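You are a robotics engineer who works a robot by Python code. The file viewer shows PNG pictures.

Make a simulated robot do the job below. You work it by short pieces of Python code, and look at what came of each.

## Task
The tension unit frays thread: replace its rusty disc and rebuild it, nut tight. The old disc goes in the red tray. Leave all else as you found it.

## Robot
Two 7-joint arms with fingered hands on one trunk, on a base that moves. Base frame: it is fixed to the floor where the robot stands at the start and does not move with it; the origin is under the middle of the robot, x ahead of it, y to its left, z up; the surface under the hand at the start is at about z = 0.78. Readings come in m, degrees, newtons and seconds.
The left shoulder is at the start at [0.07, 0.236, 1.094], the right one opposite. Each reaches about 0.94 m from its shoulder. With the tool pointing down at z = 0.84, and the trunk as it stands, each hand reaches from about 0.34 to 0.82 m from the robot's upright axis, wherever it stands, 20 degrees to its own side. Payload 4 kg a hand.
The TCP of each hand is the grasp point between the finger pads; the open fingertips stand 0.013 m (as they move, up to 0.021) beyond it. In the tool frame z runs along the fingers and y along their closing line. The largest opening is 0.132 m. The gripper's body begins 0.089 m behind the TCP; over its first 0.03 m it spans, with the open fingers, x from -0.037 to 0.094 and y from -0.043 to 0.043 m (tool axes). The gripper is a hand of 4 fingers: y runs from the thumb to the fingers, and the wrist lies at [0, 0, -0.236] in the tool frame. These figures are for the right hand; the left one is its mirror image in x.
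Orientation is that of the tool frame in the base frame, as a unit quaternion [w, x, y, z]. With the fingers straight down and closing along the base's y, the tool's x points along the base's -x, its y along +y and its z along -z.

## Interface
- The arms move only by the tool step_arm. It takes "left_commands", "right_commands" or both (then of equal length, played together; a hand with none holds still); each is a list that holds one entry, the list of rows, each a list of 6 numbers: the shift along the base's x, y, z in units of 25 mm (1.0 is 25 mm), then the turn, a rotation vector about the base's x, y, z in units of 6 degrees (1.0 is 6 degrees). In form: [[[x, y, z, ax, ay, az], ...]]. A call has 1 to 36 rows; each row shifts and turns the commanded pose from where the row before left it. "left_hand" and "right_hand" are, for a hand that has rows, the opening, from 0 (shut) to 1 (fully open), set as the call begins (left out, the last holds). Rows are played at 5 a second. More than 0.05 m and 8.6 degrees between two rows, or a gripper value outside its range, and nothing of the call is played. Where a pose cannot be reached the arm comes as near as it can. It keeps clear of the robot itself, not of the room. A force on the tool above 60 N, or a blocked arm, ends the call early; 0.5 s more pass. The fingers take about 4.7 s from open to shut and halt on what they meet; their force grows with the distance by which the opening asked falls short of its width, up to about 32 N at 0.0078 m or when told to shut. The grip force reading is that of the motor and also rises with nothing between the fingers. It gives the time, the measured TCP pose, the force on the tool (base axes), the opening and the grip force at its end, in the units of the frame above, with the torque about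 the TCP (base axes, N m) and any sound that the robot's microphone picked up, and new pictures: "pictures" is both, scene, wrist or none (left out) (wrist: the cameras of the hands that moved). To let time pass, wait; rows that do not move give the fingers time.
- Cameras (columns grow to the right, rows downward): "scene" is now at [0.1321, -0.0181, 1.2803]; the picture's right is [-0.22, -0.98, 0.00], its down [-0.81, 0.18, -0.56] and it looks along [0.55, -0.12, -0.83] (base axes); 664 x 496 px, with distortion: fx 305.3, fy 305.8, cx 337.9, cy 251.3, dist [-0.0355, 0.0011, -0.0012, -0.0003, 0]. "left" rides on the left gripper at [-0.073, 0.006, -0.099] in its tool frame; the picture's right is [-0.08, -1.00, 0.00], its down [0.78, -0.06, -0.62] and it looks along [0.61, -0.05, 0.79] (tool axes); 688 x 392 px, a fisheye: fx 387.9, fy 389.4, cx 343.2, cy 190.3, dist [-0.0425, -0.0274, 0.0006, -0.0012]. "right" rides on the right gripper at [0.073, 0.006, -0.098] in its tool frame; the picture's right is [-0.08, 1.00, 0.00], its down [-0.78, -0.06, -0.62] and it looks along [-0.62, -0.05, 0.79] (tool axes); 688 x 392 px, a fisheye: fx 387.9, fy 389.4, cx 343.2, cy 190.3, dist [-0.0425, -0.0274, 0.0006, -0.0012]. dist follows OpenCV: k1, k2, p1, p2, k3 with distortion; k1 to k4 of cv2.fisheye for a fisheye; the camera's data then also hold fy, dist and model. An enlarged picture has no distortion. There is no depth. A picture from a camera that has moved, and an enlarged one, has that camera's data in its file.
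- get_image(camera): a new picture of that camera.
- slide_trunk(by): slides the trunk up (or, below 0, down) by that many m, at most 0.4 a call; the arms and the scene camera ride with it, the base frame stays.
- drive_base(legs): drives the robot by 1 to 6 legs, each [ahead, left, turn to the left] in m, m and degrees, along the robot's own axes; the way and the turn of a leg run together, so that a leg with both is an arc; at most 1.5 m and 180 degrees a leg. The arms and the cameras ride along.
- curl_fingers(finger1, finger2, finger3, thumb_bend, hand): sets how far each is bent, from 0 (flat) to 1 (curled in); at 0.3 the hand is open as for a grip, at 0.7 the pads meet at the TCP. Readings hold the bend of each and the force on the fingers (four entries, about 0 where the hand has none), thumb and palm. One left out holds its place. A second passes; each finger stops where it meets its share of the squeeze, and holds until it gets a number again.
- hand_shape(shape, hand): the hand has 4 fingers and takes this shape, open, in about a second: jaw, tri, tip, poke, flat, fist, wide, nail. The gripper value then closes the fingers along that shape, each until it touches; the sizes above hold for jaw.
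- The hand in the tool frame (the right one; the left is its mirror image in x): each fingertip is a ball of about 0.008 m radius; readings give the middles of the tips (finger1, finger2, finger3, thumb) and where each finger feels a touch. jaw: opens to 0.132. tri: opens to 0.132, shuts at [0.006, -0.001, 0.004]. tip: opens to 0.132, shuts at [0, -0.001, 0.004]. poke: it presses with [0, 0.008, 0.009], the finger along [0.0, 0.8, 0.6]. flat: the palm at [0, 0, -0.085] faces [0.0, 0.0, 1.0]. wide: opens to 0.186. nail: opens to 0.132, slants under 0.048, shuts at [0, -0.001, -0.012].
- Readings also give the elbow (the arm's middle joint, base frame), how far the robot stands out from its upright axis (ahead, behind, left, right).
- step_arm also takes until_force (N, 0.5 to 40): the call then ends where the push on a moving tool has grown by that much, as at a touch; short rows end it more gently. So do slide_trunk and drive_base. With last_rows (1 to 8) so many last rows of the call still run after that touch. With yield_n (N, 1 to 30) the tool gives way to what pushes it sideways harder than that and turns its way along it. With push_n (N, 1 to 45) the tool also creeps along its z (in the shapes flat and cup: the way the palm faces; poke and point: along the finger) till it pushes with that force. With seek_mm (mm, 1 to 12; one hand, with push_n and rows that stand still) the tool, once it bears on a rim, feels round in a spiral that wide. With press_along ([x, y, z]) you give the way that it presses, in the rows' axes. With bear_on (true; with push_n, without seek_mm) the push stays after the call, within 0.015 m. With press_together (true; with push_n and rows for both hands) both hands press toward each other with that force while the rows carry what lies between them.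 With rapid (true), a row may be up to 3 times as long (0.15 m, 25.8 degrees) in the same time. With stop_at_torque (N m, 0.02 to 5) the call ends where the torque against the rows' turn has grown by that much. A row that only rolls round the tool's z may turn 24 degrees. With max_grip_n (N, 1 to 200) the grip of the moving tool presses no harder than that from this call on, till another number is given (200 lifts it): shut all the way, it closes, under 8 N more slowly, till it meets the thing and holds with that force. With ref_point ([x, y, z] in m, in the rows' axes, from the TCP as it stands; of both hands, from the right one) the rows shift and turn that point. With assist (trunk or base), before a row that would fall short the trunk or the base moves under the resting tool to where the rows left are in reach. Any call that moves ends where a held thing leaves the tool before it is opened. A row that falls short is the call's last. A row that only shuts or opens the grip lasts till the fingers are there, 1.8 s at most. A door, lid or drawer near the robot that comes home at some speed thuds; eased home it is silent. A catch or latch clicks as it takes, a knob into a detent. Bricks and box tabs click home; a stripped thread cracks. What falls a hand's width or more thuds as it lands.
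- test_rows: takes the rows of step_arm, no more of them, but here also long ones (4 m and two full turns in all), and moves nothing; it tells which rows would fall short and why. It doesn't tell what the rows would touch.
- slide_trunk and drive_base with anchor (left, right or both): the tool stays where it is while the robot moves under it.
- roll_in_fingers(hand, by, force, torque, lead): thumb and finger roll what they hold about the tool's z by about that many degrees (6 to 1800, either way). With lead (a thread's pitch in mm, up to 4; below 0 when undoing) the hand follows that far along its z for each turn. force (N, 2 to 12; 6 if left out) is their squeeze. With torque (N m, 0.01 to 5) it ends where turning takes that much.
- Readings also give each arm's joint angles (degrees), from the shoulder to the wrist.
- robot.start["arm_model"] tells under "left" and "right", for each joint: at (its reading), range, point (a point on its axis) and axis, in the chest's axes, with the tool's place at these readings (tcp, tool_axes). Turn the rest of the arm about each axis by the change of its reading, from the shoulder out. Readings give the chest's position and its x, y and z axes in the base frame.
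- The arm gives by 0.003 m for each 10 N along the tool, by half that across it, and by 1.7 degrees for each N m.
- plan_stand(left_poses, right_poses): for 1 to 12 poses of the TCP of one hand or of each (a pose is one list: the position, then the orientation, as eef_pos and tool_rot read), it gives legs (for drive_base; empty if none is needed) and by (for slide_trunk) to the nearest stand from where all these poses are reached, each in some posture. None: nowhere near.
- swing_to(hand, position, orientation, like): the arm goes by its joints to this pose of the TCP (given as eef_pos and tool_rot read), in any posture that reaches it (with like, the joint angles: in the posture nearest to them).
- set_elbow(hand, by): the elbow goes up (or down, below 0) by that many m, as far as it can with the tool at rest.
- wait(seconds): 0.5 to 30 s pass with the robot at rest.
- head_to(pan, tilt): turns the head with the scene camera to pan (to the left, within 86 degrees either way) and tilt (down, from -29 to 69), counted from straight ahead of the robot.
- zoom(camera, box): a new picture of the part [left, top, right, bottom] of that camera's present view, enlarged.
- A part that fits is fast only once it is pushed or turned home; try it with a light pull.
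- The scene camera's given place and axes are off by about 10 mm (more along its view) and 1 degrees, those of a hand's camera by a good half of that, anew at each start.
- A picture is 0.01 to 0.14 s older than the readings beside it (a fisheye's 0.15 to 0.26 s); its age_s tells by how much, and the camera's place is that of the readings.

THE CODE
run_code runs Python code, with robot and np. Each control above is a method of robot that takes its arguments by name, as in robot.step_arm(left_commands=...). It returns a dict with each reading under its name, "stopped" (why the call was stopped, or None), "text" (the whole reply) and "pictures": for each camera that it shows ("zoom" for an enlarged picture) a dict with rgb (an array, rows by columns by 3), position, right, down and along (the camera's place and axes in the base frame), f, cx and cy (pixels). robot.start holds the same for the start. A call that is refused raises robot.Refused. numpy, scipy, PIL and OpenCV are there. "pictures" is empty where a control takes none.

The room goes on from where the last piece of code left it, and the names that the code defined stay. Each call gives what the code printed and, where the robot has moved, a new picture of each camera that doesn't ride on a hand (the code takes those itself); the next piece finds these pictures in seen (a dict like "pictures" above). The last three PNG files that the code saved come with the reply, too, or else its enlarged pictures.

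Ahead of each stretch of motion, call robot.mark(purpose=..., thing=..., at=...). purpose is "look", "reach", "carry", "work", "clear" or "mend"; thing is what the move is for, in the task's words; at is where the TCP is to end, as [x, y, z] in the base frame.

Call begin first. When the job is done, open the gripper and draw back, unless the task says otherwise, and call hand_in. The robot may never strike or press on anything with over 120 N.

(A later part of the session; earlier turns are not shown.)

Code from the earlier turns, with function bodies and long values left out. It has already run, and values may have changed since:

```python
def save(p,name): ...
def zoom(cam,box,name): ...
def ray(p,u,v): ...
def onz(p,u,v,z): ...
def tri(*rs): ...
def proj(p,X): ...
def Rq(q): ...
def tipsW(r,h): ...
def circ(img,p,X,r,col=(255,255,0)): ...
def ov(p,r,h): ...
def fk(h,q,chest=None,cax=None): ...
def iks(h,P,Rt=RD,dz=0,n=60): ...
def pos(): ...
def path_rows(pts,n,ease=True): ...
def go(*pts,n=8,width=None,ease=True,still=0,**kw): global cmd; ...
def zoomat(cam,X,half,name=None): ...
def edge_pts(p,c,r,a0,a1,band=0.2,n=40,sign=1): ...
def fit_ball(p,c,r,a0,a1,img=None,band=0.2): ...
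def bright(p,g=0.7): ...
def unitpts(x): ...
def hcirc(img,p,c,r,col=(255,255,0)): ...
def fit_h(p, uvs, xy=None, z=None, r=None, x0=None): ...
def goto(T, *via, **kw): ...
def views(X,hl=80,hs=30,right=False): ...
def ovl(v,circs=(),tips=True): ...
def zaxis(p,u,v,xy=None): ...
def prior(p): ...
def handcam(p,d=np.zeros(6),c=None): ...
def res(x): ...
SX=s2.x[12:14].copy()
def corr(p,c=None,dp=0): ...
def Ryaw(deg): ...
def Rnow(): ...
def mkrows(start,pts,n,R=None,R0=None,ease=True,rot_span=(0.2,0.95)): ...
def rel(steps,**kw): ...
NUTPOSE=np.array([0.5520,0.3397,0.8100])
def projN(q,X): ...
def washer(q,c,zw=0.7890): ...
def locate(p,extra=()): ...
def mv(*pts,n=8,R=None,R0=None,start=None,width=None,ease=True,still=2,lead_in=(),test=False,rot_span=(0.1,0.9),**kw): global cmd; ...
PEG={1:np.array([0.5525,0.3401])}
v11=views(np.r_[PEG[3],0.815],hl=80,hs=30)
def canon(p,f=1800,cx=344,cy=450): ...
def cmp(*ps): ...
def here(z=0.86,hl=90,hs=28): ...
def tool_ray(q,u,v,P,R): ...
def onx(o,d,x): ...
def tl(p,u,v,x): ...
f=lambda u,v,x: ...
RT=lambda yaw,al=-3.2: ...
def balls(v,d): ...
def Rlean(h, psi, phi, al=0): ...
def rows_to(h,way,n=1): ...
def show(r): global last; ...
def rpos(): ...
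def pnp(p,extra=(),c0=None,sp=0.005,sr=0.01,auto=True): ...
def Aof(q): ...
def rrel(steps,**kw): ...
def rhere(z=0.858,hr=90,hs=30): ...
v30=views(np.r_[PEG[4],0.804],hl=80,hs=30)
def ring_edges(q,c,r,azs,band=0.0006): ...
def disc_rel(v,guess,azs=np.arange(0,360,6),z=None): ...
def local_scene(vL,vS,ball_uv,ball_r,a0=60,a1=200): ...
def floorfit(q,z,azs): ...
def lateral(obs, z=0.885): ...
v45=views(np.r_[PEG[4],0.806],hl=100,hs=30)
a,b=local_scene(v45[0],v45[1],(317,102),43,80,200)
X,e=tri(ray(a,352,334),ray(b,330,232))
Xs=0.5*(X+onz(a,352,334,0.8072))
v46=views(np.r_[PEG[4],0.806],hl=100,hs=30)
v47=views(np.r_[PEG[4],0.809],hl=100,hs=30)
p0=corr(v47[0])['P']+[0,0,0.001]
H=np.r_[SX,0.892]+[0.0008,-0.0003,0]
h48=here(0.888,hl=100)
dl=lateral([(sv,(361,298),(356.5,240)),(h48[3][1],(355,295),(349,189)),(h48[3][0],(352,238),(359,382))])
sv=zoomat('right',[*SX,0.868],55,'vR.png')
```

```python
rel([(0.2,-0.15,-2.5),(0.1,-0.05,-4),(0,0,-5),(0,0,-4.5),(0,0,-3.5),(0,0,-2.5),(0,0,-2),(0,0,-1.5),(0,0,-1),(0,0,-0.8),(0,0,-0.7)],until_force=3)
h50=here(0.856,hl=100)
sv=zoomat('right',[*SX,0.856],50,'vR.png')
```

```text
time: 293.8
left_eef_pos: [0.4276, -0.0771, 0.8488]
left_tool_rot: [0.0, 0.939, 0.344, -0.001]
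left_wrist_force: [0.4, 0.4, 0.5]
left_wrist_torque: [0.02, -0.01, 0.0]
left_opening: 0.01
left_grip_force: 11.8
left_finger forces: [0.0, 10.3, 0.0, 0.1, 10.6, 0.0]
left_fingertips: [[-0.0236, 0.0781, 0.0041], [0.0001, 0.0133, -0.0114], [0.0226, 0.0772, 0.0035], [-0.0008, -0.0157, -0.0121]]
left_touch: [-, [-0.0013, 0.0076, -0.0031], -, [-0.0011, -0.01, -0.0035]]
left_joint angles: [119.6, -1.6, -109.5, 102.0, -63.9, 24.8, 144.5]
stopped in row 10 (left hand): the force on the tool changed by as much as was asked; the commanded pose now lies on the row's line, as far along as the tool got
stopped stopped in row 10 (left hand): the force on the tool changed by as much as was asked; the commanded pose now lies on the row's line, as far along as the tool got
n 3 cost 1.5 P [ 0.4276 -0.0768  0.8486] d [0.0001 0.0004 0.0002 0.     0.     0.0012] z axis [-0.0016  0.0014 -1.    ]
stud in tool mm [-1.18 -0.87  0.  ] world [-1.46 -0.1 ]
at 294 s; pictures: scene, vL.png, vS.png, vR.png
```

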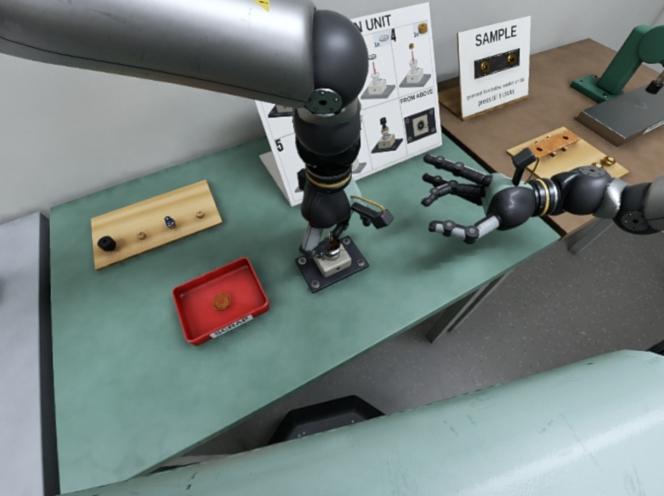

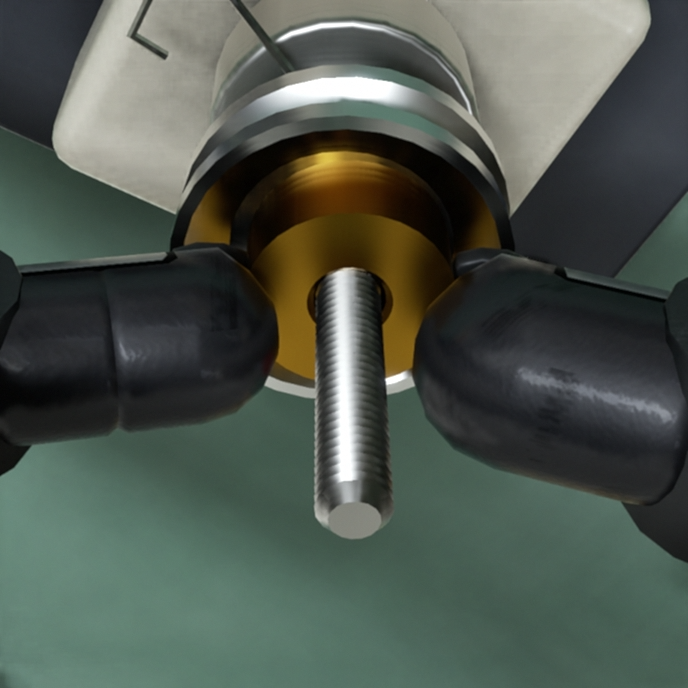

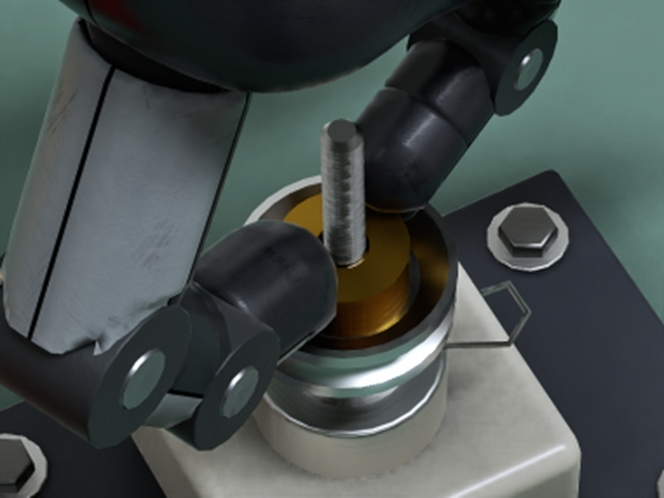

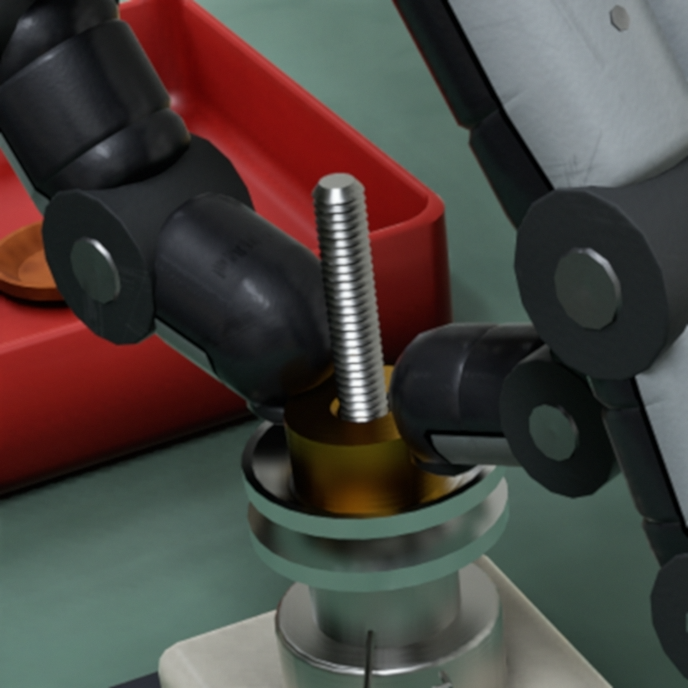

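```python
robot.mark(purpose='clear',thing='brass sleeve',at=[float(SX[0]),float(SX[1]),0.905])
mv(pos()+[0,0,0.057],n=6,lead_in=[(0,0,0),(0,0,0),(0,0,0)],width=0.03,still=0,max_grip_n=4)
robot.mark(purpose='reach',thing='spring',at=[float(PEG[3][0]),float(PEG[3][1]),0.810])
show(robot.hand_shape(shape='tip',hand='left'))
p0=pos(); H=np.r_[PEG[3],0.818]+[0.0005,-0.0005,0.0]
mv(p0+[0.01,0.02,0.012],H+[0,0,0.07],H+[0,0,0.035],H,n=21,R=Ryaw(255),R0=Ryaw(220),test=True,width=0.028,max_grip_n=12)
v51=views(np.r_[PEG[3],0.808],hl=100,hs=30); print(corr(v51[0])['P'])
```

```text
time: 297.1
left_eef_pos: [0.4286, -0.0774, 0.9045]
left_tool_rot: [0.0, 0.939, 0.344, -0.001]
left_wrist_force: [0.2, -0.2, 0.5]
left_wrist_torque: [0.01, 0.03, 0.0]
left_opening: 0.03
left_grip_force: 0.2
left_finger forces: [0.1, 0.1, 0.0, 0.1, 0.0, 0.1]
left_fingertips: [[-0.0228, 0.1016, -0.0119], [-0.0006, 0.0237, -0.011], [0.0229, 0.1032, -0.0124], [-0.0005, -0.0245, -0.0127]]
left_joint angles: [124.5, -0.4, -105.6, 100.3, -67.8, 31.0, 142.4]
stopped None aim [ 0.4276 -0.0771  0.9058]
time: 298.0
left_eef_pos: [0.4285, -0.0772, 0.9046]
left_tool_rot: [0.0, 0.939, 0.344, -0.001]
left_wrist_force: [-0.6, 0.2, -0.1]
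left_wrist_torque: [0.0, 0.0, -0.01]
left_opening: 0.1306
left_grip_force: 0.0
left_finger forces: [0.1, 0.0, 0.1, 0.1, 0.0, 0.0]
left_fingertips: [[-0.0228, 0.1016, -0.0119], [0.0003, 0.0722, 0.0067], [0.0229, 0.1032, -0.0124], [0.0001, -0.0742, 0.0041]]
left_joint angles: [124.5, -0.4, -105.6, 100.4, -67.9, 31.0, 142.4]
time: 302.8
left_eef_pos: [0.5823, 0.2216, 0.8171]
left_tool_rot: [0.0, 0.792, 0.611, 0.0]
left_wrist_force: [-0.1, -0.4, -0.3]
left_mean force: [0.05, -0.5, 0.06]
left_wrist_torque: [-0.03, -0.02, 0.01]
left_opening: 0.0289
left_grip_force: 0.1
left_finger forces: [0.0, 0.0, 0.0, 0.0, 0.0, 0.0]
left_fingertips: [[-0.0229, 0.0998, -0.0098], [-0.0003, 0.0224, 0.0052], [0.0227, 0.1005, -0.0101], [0.0002, -0.0227, 0.0021]]
left_joint angles: [117.2, 30.0, -127.7, 91.6, -66.0, 22.5, 133.9]
stopped None aim [0.583  0.2235 0.818 ]
[0.582  0.2217 0.8171]
at 303 s; pictures: scene, vL.png, vS.png
```

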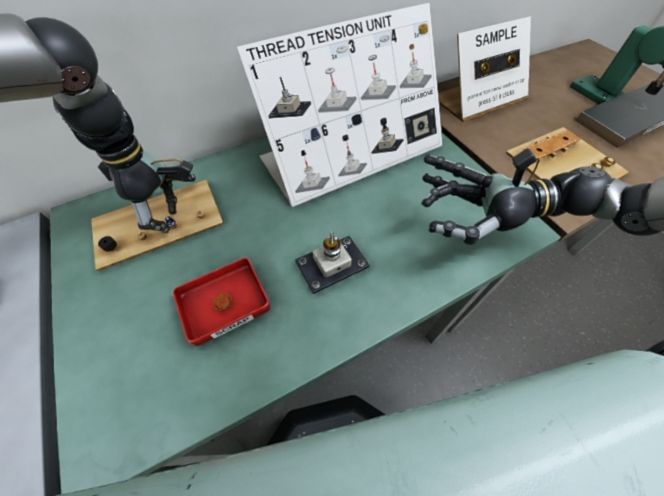

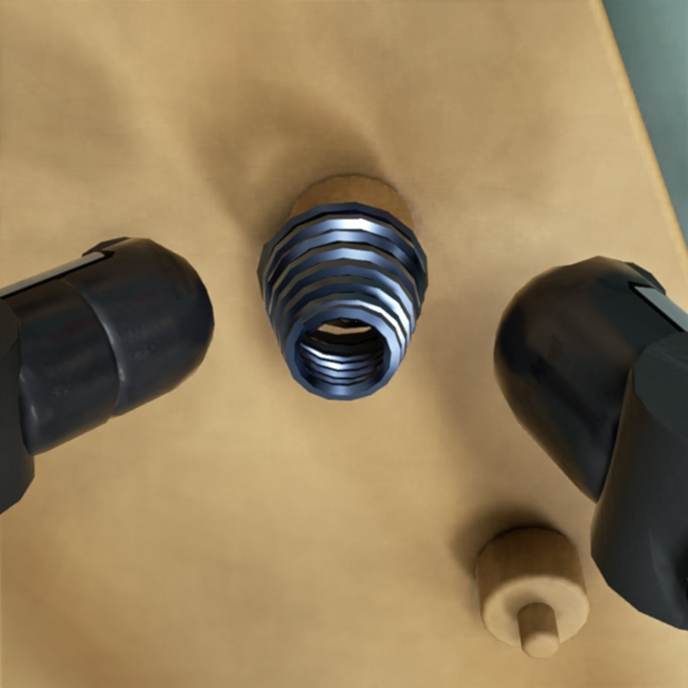

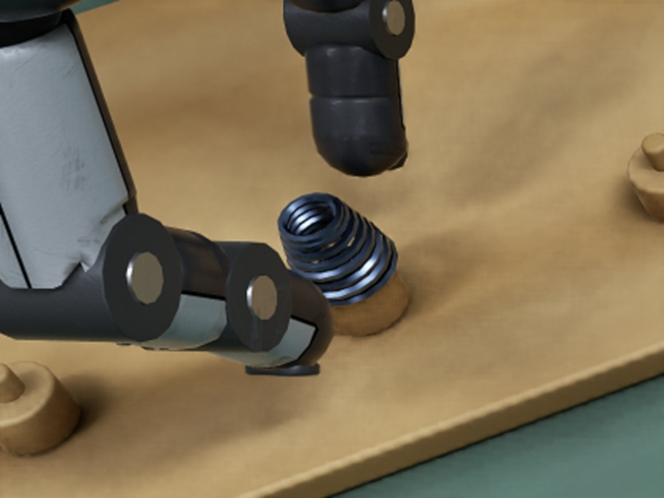

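```python
a=corr(v51[0]); X=onz(a,342.5,354,0.8114); print(X,fit_h(a,[(258,272),(428,275),(342,203)],z=0.7978),onz(corr(v51[1]),311,216,0.811),'pin2',onz(a,540.5,644,0.803))
dl=(X-a['R']@[-0.0003,0.0005,-0.0016]-a['P'])*1000; print(dl); assert np.linalg.norm(dl[:2])<4
rel([dl*0.25,dl*0.45,dl*0.3,(0,0,0)],width=0.022)
rel([(0,0,0)]*3,width=0,max_grip_n=4)
v52=views(np.r_[PEG[3],0.806],hl=100,hs=30)
robot.mark(purpose='carry',thing='spring onto the stud',at=[float(SX[0]),float(SX[1]),0.868])
rel([(0,0,1.5),(0,0,2),(0,0,1.5),(0,0,0)])
v53=views(np.r_[PEG[3],0.809],hl=100,hs=30)
cmp(v11[0],v52[0],v53[0])
```

```text
[0.5839 0.2249 0.8114] (array([0.5837, 0.2243, 0.7978, 0.0094]), np.float64(0.0)) [0.5854 0.226  0.811 ] pin2 [0.5678 0.2827 0.803 ]
[ 1.5297  3.5867 -7.2616]
time: 304.0
left_eef_pos: [0.5836, 0.2259, 0.811]
left_tool_rot: [0.0, 0.792, 0.611, 0.0]
left_wrist_force: [-0.4, 0.4, -0.8]
left_wrist_torque: [0.03, 0.0, -0.02]
left_opening: 0.0224
left_grip_force: 0.0
left_finger forces: [0.0, 0.0, 0.0, 0.1, 0.1, 0.1]
left_fingertips: [[-0.0226, 0.1017, -0.0118], [0.0005, 0.0189, 0.0056], [0.0232, 0.0989, -0.0088], [-0.0002, -0.0196, 0.0032]]
left_joint angles: [116.5, 30.4, -128.0, 91.2, -65.6, 22.0, 133.2]
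stopped None
time: 305.4
left_eef_pos: [0.5836, 0.2258, 0.8113]
left_tool_rot: [0.0, 0.792, 0.611, 0.001]
left_wrist_force: [0.7, 0.4, 0.8]
left_mean force: [0.27, 0.0, 0.46]
left_wrist_torque: [-0.01, 0.0, -0.01]
left_opening: 0.0113
left_grip_force: 3.9
left_finger forces: [0.1, 4.0, 0.1, 0.2, 3.9, 0.1]
left_fingertips: [[-0.0228, 0.093, -0.0038], [-0.0001, 0.0133, 0.0063], [0.0228, 0.0907, -0.0024], [-0.0005, -0.0165, 0.0037]]
left_touch: [-, [0.0004, 0.0066, 0.0061], -, [-0.0009, -0.0092, 0.006]]
left_joint angles: [116.6, 30.4, -128.0, 91.2, -65.6, 22.1, 133.2]
stopped None
time: 306.5
left_eef_pos: [0.5837, 0.228, 0.8175]
left_tool_rot: [0.0, 0.792, 0.611, 0.001]
left_wrist_force: [-0.4, -0.2, -0.2]
left_wrist_torque: [0.02, -0.02, 0.02]
left_opening: 0.0113
left_grip_force: 4.2
left_finger forces: [0.1, 3.8, 0.1, 0.1, 3.7, 0.1]
left_fingertips: [[-0.023, 0.0939, -0.0043], [-0.0001, 0.0133, 0.0063], [0.0228, 0.0907, -0.0024], [-0.0005, -0.0165, 0.0037]]
left_touch: [-, [0.0004, 0.007, 0.0058], -, [-0.0017, -0.0086, 0.0067]]
left_joint angles: [117.1, 30.4, -127.8, 91.1, -66.2, 22.5, 133.0]
stopped None
at 307 s; pictures: scene, vL.png, vS.png, cmp.png
```

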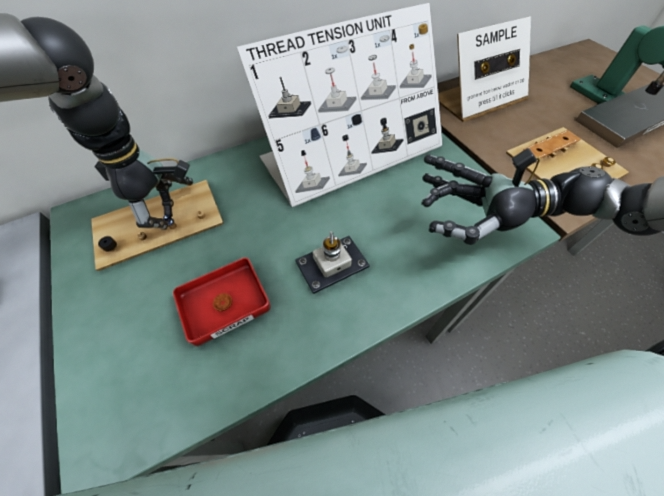

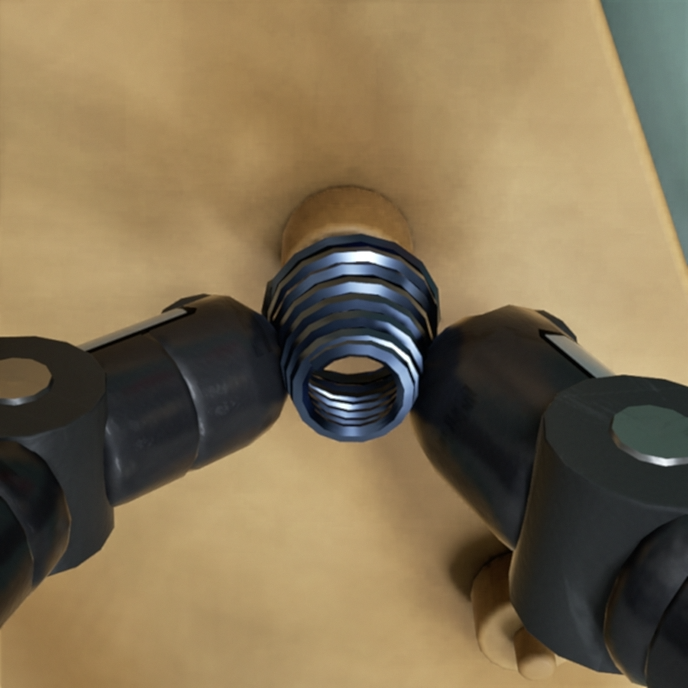

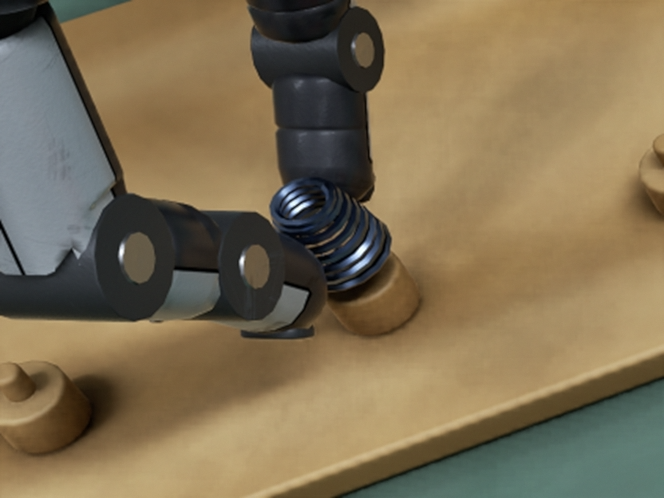

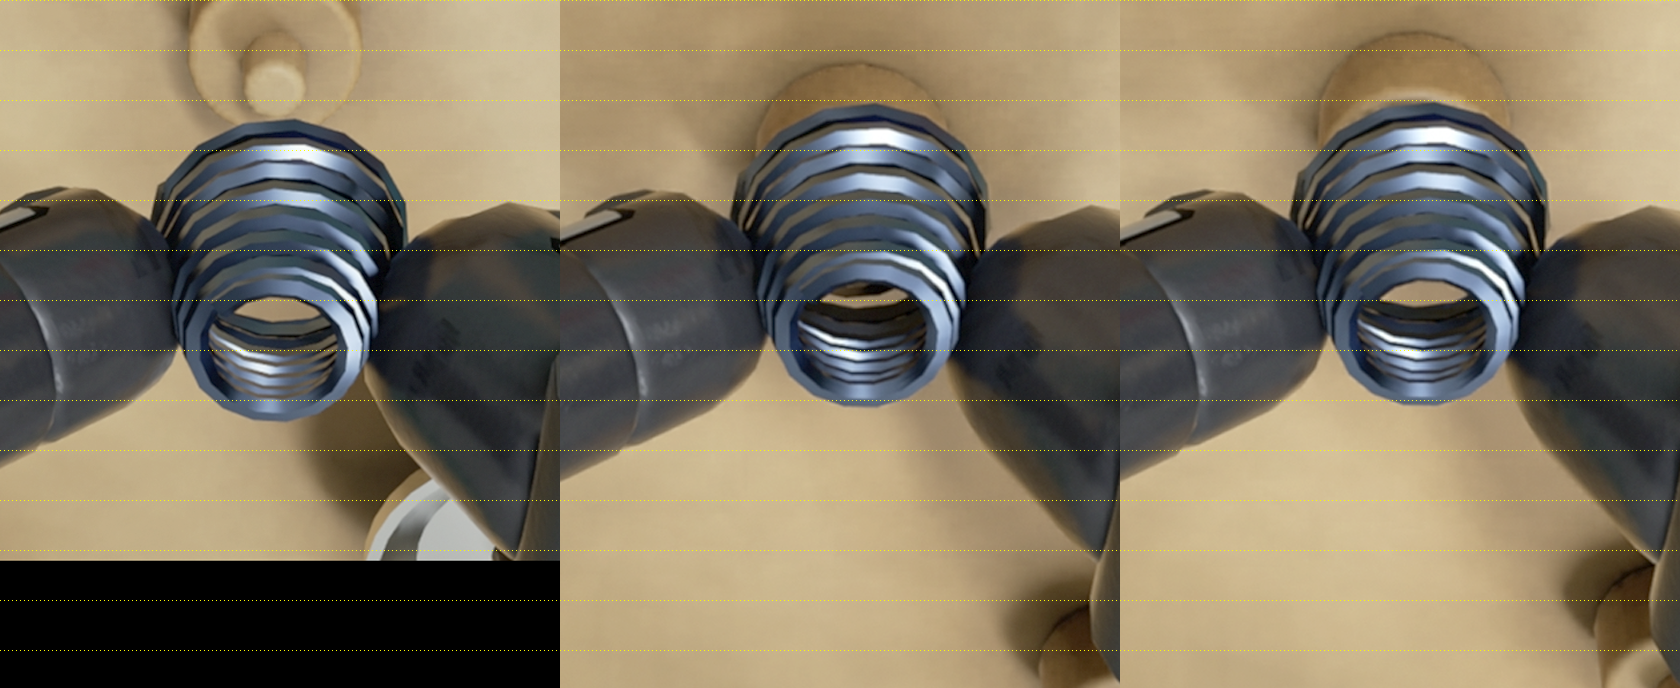

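```python
p0=corr(v53[0])['P']; H=np.r_[SX,0.903]+[0.0015,0.0005,0]
mv(p0+[0,0,0.04],p0+[-0.03,-0.06,0.125],H+[0.0,0.0,0.045],H+[0,0,0.022],H,start=p0,lead_in=[(0,0,2),(0,0,4)],n=24,R=Ryaw(220),R0=Ryaw(255),test=True,still=3)
h54=here(0.89,hl=100)
sv=zoomat('right',[*SX,0.88],55,'vR.png')
```

```text
time: 312.4
left_eef_pos: [0.4286, -0.078, 0.9017]
left_tool_rot: [-0.001, 0.939, 0.344, -0.001]
left_wrist_force: [0.4, -0.6, 0.9]
left_mean force: [-0.42, -0.37, 0.03]
left_wrist_torque: [0.02, -0.01, -0.02]
left_opening: 0.0113
left_grip_force: 4.3
left_finger forces: [0.0, 3.7, 0.1, 0.0, 3.6, 0.0]
left_fingertips: [[-0.023, 0.0939, -0.0043], [-0.0001, 0.0133, 0.0063], [0.0228, 0.0907, -0.0024], [-0.0005, -0.0165, 0.0037]]
left_touch: [-, [-0.0002, 0.0069, 0.0062], -, [-0.0009, -0.0088, 0.0058]]
left_joint angles: [126.3, -0.7, -107.9, 101.1, -64.5, 32.2, 143.5]
stopped None aim [ 0.4276 -0.0764  0.903 ]
n 3 cost 1.0 P [ 0.4282 -0.0774  0.9024] d [ 0.0001 -0.      0.0005 -0.      0.      0.0005] z axis [-0.003   0.0006 -1.    ]
stud in tool mm [-1.25 -1.73  0.01] world [-2.07  0.52]
at 312 s; pictures: scene, vL.png, vS.png, vR.png
```

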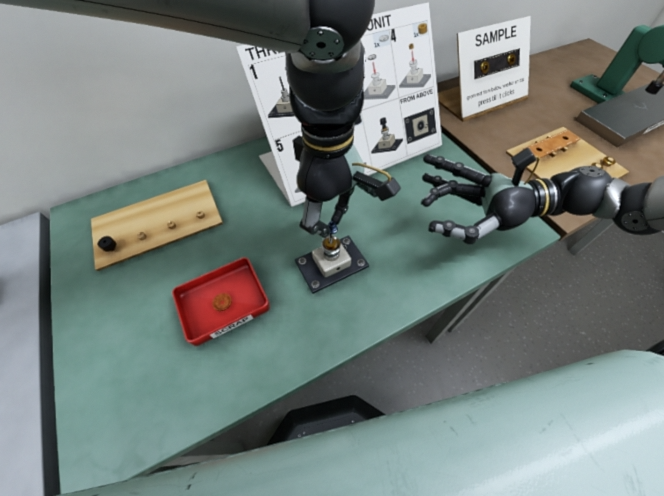

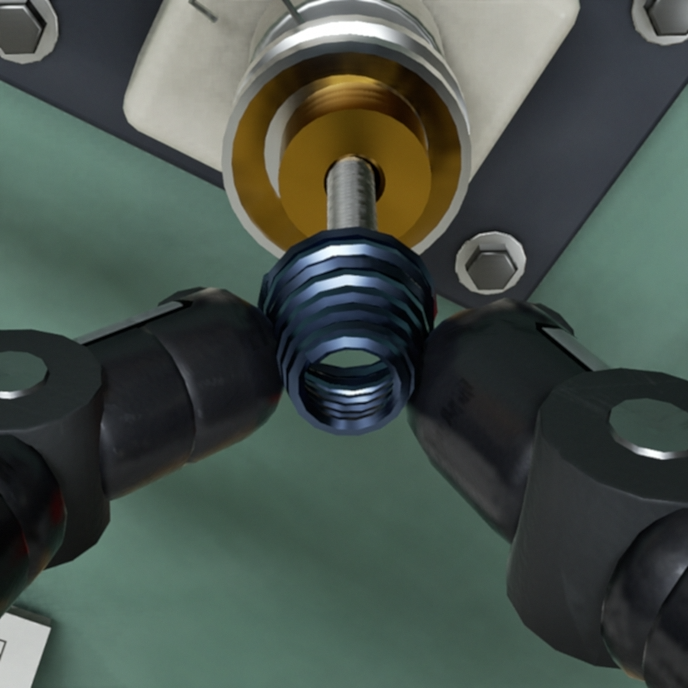

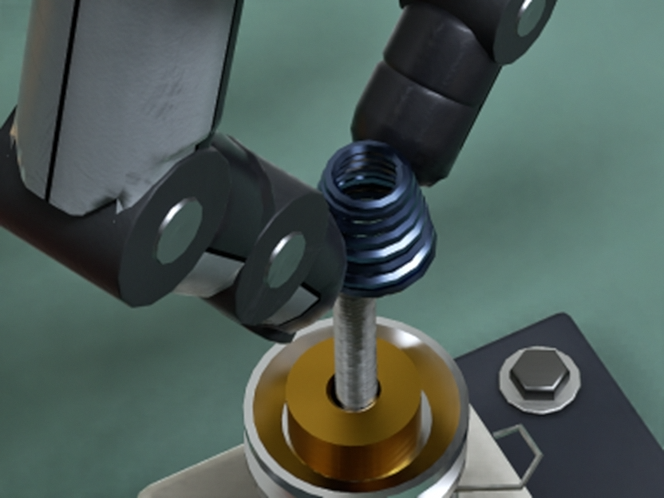

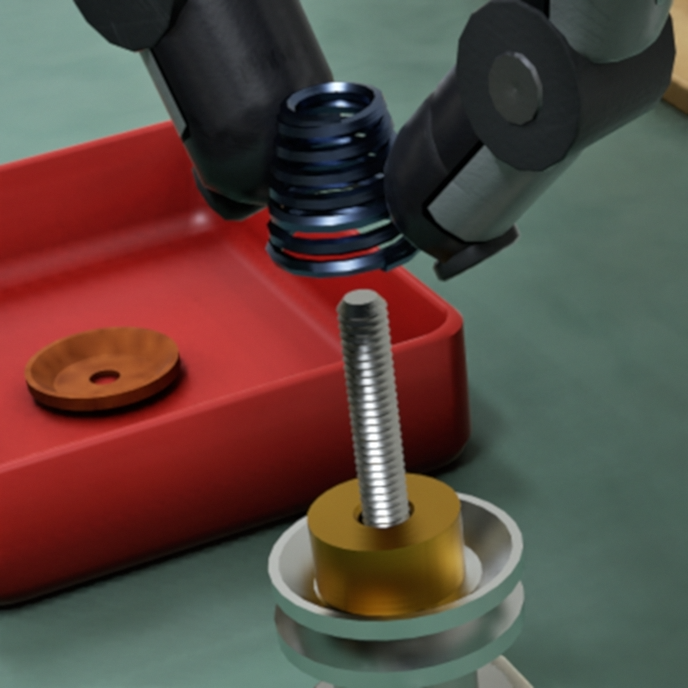

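```python
print(pos(), rpos())
print(lateral([(sv,(361,298),(342,247)),(h54[3][1],(355,300),(372,245))]))
print(lateral([(sv,(361,298),(333,102)),(h54[3][1],(355,300),(366,175)),(h54[3][0],(351,225),(349,385))]))
from PIL import Image
Image.fromarray(sv['rgb']).save('a.png')
Image.fromarray(h54[3][1]['rgb']).save('b.png')
Image.fromarray(h54[3][0]['rgb']).save('c.png')
```

```text
[ 0.4286 -0.078   0.9017] [ 0.4109 -0.2451  0.903 ]
shift [1.71 2.26] resid [0. 0.]
[1.7071 2.2641]
shift [0.7  1.93] resid [-0.06 -0.04  0.07]
[0.6953 1.9307]
at 312 s; pictures: a.png, b.png, c.png
```

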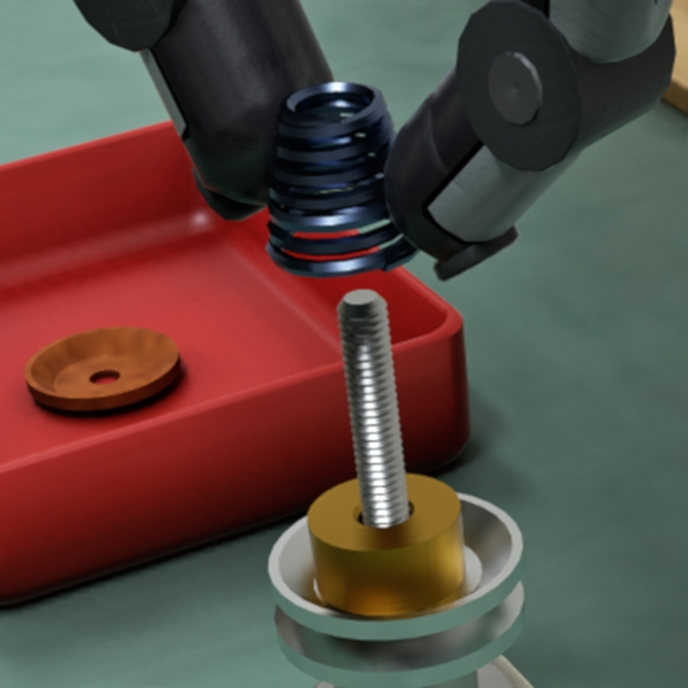

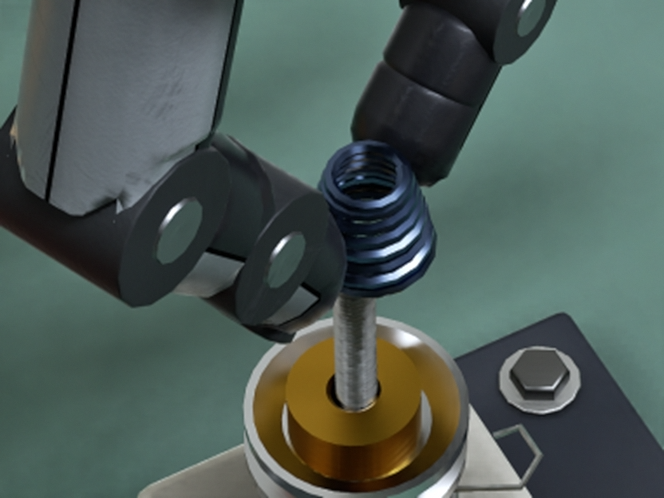

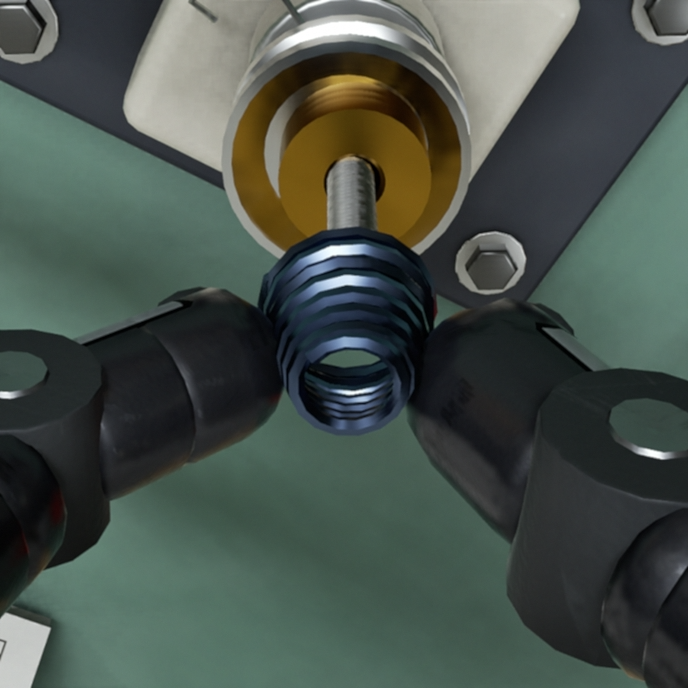

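```python
robot.mark(purpose="carry", thing="spring", at=[0.4293,-0.0757,0.869])
SHOW='left'
r=rel([(0.6,1.0,-1.5),(0.4,0.6,-3),(0,0,-4),(0,0,-4),(0,0,-3),(0,0,-1.5),(0,0,0),(0,0,0)],until_force=2.5)
h55=here(0.88)
sv=zoomat('right',[*SX,0.88],55,'vR.png')
```

```text
time: 314.2
left_eef_pos: [0.4289, -0.0759, 0.8845]
left_tool_rot: [-0.001, 0.939, 0.344, -0.001]
left_wrist_force: [1.2, 0.9, 0.2]
left_mean force: [0.69, 0.66, -0.1]
left_wrist_torque: [0.02, -0.03, -0.02]
left_opening: 0.0113
left_grip_force: 3.9
left_finger forces: [0.0, 3.8, 0.0, 0.1, 3.8, 0.1]
left_fingertips: [[-0.023, 0.0939, -0.0043], [-0.0001, 0.0133, 0.0063], [0.0228, 0.0907, -0.0024], [-0.0005, -0.0165, 0.0037]]
left_touch: [-, [-0.0006, 0.0078, 0.0066], -, [0.0007, -0.0091, 0.0062]]
left_joint angles: [124.4, -0.9, -108.7, 101.6, -63.8, 30.0, 144.0]
stopped None
n 3 cost 1.4 P [ 0.4284 -0.076   0.8852] d [-0.0005 -0.0005  0.0003 -0.0003  0.0004  0.0005] z axis [-0.0036  0.001  -1.    ]
stud in tool mm [-2.35 -0.82  0.01] world [-2.32 -0.89]
at 314 s; pictures: scene, vL.png, vS.png, vR.png
```

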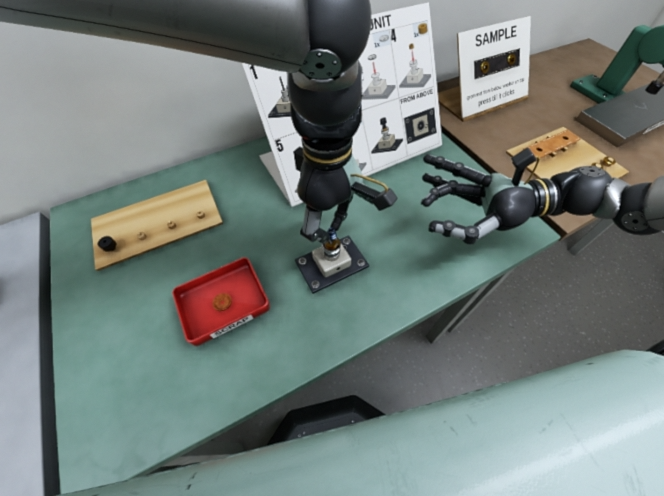

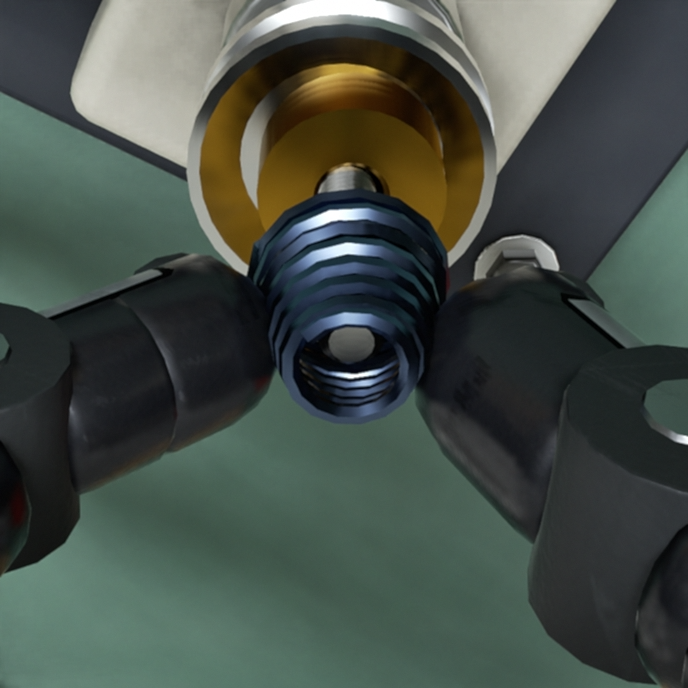

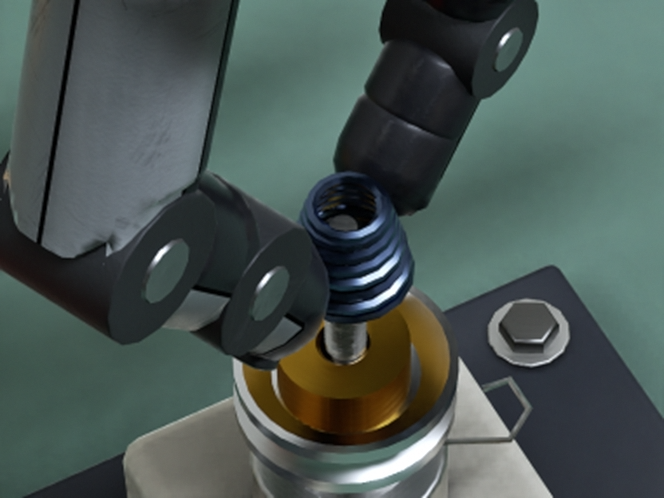

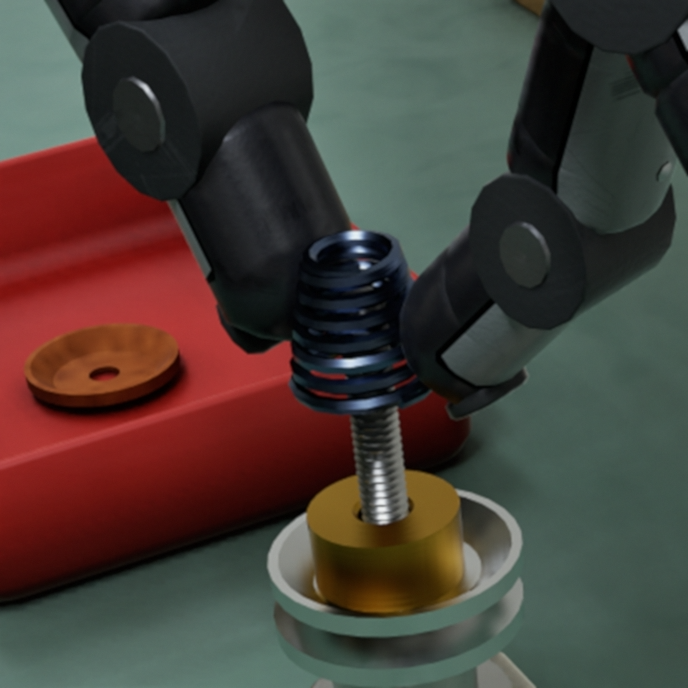

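```python
r=rel([(0.4,0,-3),(0.2,0,-4),(0,0,-4),(0,0,-2.5),(0,0,-1.5),(0,0,-0.8),(0,0,0),(0,0,0)],until_force=2.5)
h56=here(0.87)
sv=zoomat('right',[*SX,0.88],55,'vR.png')
```

```text
time: 316.0
left_eef_pos: [0.4295, -0.0756, 0.87]
left_tool_rot: [-0.001, 0.939, 0.344, -0.001]
left_wrist_force: [-0.1, -0.6, -0.4]
left_mean force: [-0.13, -0.11, -0.69]
left_wrist_torque: [-0.03, 0.01, -0.03]
left_opening: 0.0117
left_grip_force: 3.9
left_finger forces: [0.1, 3.9, 0.0, 0.0, 3.7, 0.0]
left_fingertips: [[-0.023, 0.0939, -0.0043], [0.0003, 0.0131, 0.0052], [0.0228, 0.0907, -0.0024], [-0.0005, -0.0165, 0.0037]]
left_touch: [-, [-0.0003, 0.0072, 0.006], -, [-0.0022, -0.0091, 0.0067]]
left_joint angles: [122.7, -1.1, -109.6, 101.8, -63.3, 28.0, 144.1]
stopped None
n 3 cost 1.0 P [ 0.4295 -0.0755  0.8698] d [-0.      0.0004  0.0004  0.0002  0.0001  0.0007] z axis [-0.0034  0.0014 -1.    ]
stud in tool mm [-3.54 -1.13  0.01] world [-3.43 -1.43]
at 316 s; pictures: scene, vL.png, vS.png, vR.png
```

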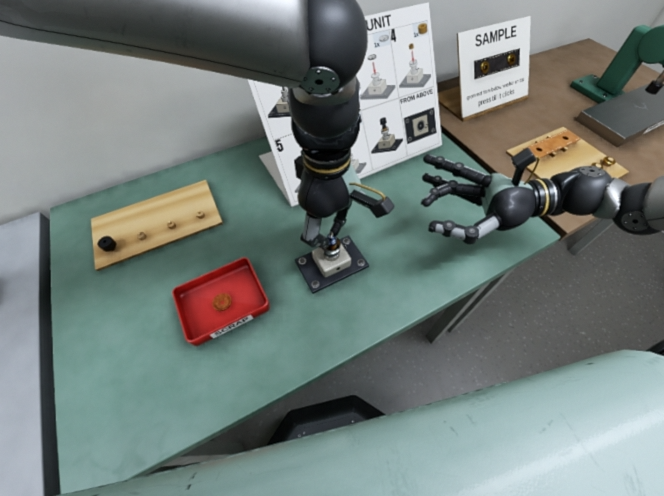

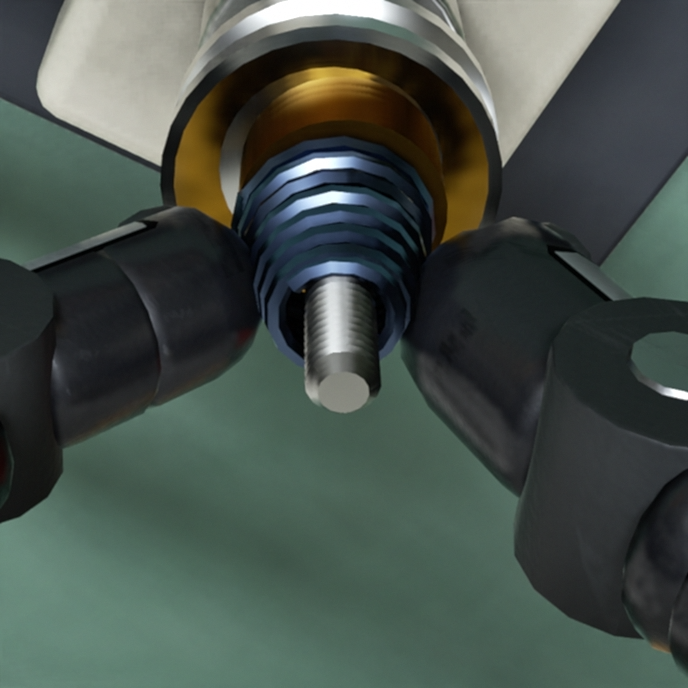

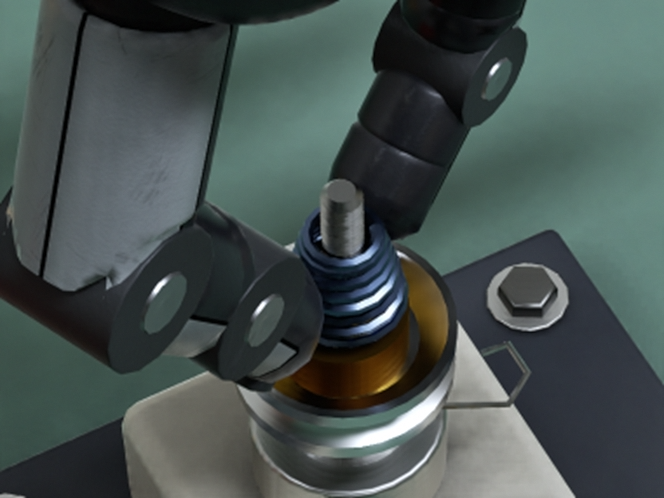

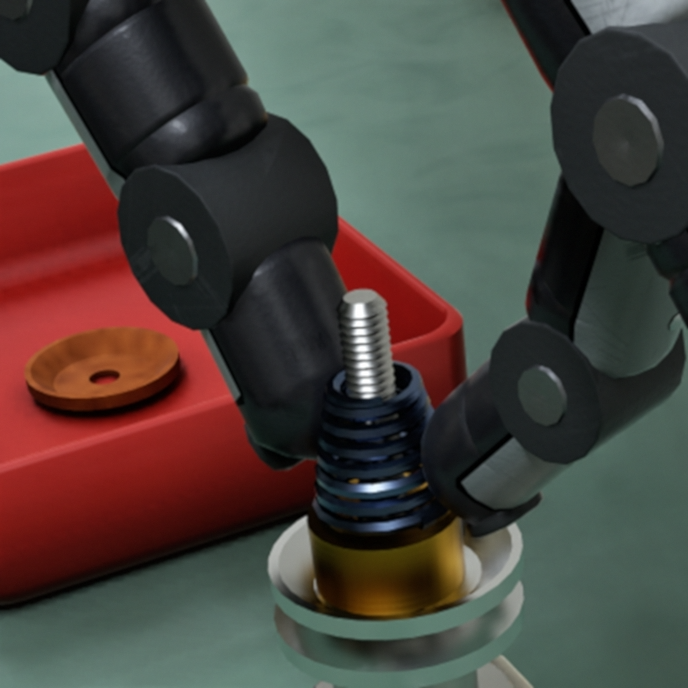

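```python
p0=pos()
robot.mark(purpose="clear", thing="spring", at=list(map(float,p0+[0,0,0.05])))
r=mv(p0+[0,0,0.05],n=6,lead_in=[(0,0,-0.5),(0,0,0),(0,0,0)],width=0.037,still=0)
sv=zoomat('right',[*SX,0.88],55,'vR.png')
p0=p0+[0,0,0.05]
H=np.array([0.552,0.3397,0.827])
robot.mark(purpose="reach", thing="nut", at=[0.552,0.3397,0.810])
r=mv(p0+[0.01,0.02,0.012],H+[0,0,0.07],H+[0,0,0.035],H,start=p0,n=21,R=Ryaw(255),R0=Ryaw(220),test=True,still=3)
print(NUTPOSE)
v57=views([*PEG[1][:2],0.8125],hl=90,hs=24)
```

```text
time: 319.5
left_eef_pos: [0.43, -0.0747, 0.9203]
left_tool_rot: [-0.001, 0.939, 0.344, -0.002]
left_wrist_force: [-0.1, -0.2, 0.2]
left_wrist_torque: [-0.04, -0.06, 0.0]
left_opening: 0.0369
left_grip_force: 0.0
left_finger forces: [0.0, 0.0, 0.1, 0.0, 0.0, 0.1]
left_fingertips: [[-0.0235, 0.1021, -0.0118], [0.0006, 0.0272, 0.0049], [0.0232, 0.0981, -0.008], [0.0002, -0.0283, 0.0039]]
left_joint angles: [127.0, 0.0, -106.3, 100.2, -66.8, 33.6, 142.0]
stopped None aim [ 0.4295 -0.0756  0.92  ]
time: 324.4
left_eef_pos: [0.5525, 0.3398, 0.8258]
left_tool_rot: [0.0, 0.791, 0.611, -0.003]
left_wrist_force: [0.4, -0.5, 0.2]
left_mean force: [0.05, 0.02, 0.01]
left_wrist_torque: [-0.03, 0.02, 0.02]
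left_opening: 0.037
left_grip_force: 0.0
left_finger forces: [0.0, 0.0, 0.1, 0.1, 0.0, 0.1]
left_fingertips: [[-0.0235, 0.1021, -0.0118], [0.0006, 0.0272, 0.0049], [0.0232, 0.0981, -0.008], [0.0002, -0.0283, 0.0039]]
left_joint angles: [122.0, 45.5, -131.5, 95.5, -70.4, 20.3, 120.8]
stopped None aim [0.552  0.3397 0.827 ]
[0.552  0.3397 0.81  ]
at 324 s; pictures: scene, vR.png, vL.png, vS.png
```

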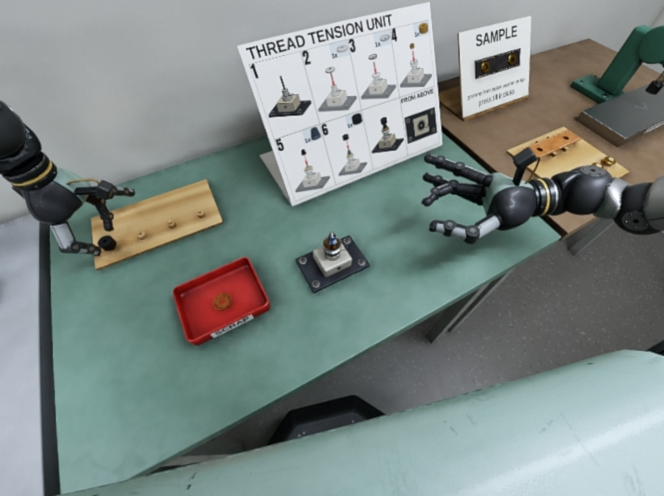

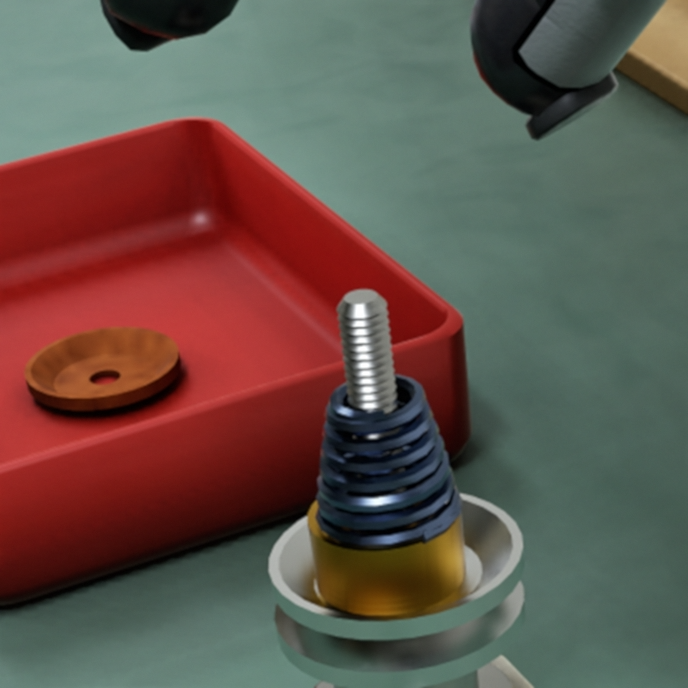

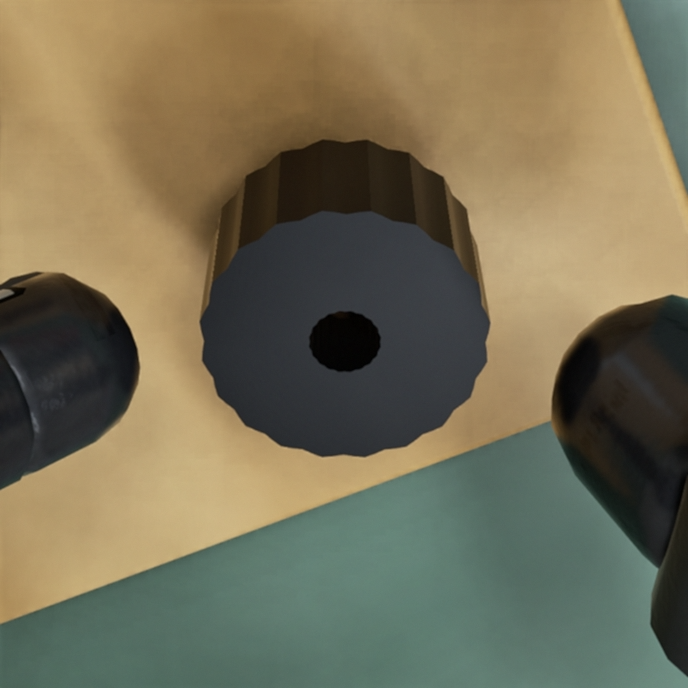

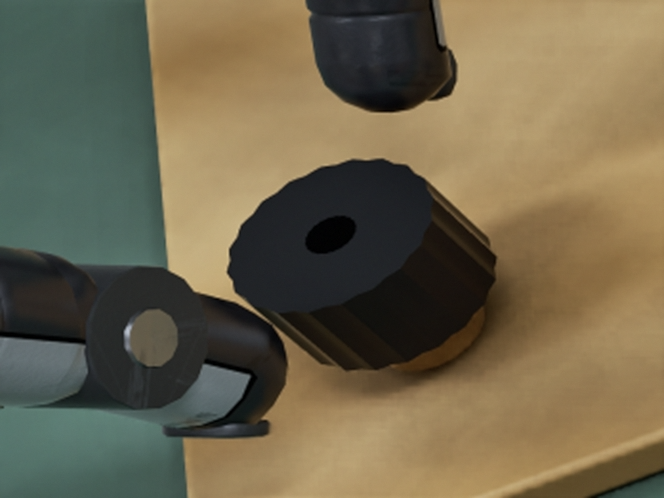

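```python
q=corr(v57[0]); 
rim=[(201,321),(220,272),(250,240),(277,224),(323,211),(371,211),(415,222),(453,252),(474,277),(490,323),(486,360),(470,401),(447,424),(406,446),(366,456),(325,456),(280,446),(248,429),(215,395),(203,361)]
for z in (0.8105,0.8125,0.8145):
    c=onz(q,345,341,z); P=np.array([onz(q,u,v,z) for u,v in rim])
    print(z,c,'D',2*np.linalg.norm(P-c,axis=1).mean(),'in tool',(q['R'].T@(c-q['P'])*1000).round(2),'world',((c-q['P'])*1000).round(2))
print(q['P'])
```

```text
0.8105 [0.5533 0.3425 0.8105] D 0.028377322047934805 in tool [ 2.74  0.04 15.26] world [  0.67   2.58 -15.28]
0.8125 [0.5531 0.3413 0.8125] D 0.02788364363533661 in tool [ 1.47  0.15 13.27] world [  0.46   1.33 -13.28]
0.8145 [0.5529 0.34   0.8145] D 0.027389965222738434 in tool [ 0.19  0.26 11.27] world [  0.25   0.08 -11.28]
[0.5527 0.34   0.8258]
at 324 s; pictures: none, as the robot has not moved
```

```python
x,e=tri(ray(q,345,341),ray(corr(v57[1]),330.5,234.5)); print(x,e,(q['R'].T@(x-q['P'])*1000).round(2))
print(PEG)
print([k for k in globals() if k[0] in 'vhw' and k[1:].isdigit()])
```

```text
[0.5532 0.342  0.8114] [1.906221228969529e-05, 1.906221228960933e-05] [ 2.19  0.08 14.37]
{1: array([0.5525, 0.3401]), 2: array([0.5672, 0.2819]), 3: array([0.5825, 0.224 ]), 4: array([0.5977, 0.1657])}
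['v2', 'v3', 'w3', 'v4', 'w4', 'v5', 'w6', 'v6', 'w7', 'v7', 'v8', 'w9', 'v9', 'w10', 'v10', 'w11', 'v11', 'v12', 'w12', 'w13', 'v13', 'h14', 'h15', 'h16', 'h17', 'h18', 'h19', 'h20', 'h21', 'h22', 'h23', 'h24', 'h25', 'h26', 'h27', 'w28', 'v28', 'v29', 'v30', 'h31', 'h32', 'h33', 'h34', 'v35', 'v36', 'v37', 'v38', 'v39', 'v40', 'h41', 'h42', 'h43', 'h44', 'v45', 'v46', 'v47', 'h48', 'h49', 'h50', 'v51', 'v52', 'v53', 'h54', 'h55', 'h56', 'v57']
at 324 s; pictures: none, as the robot has not moved
```

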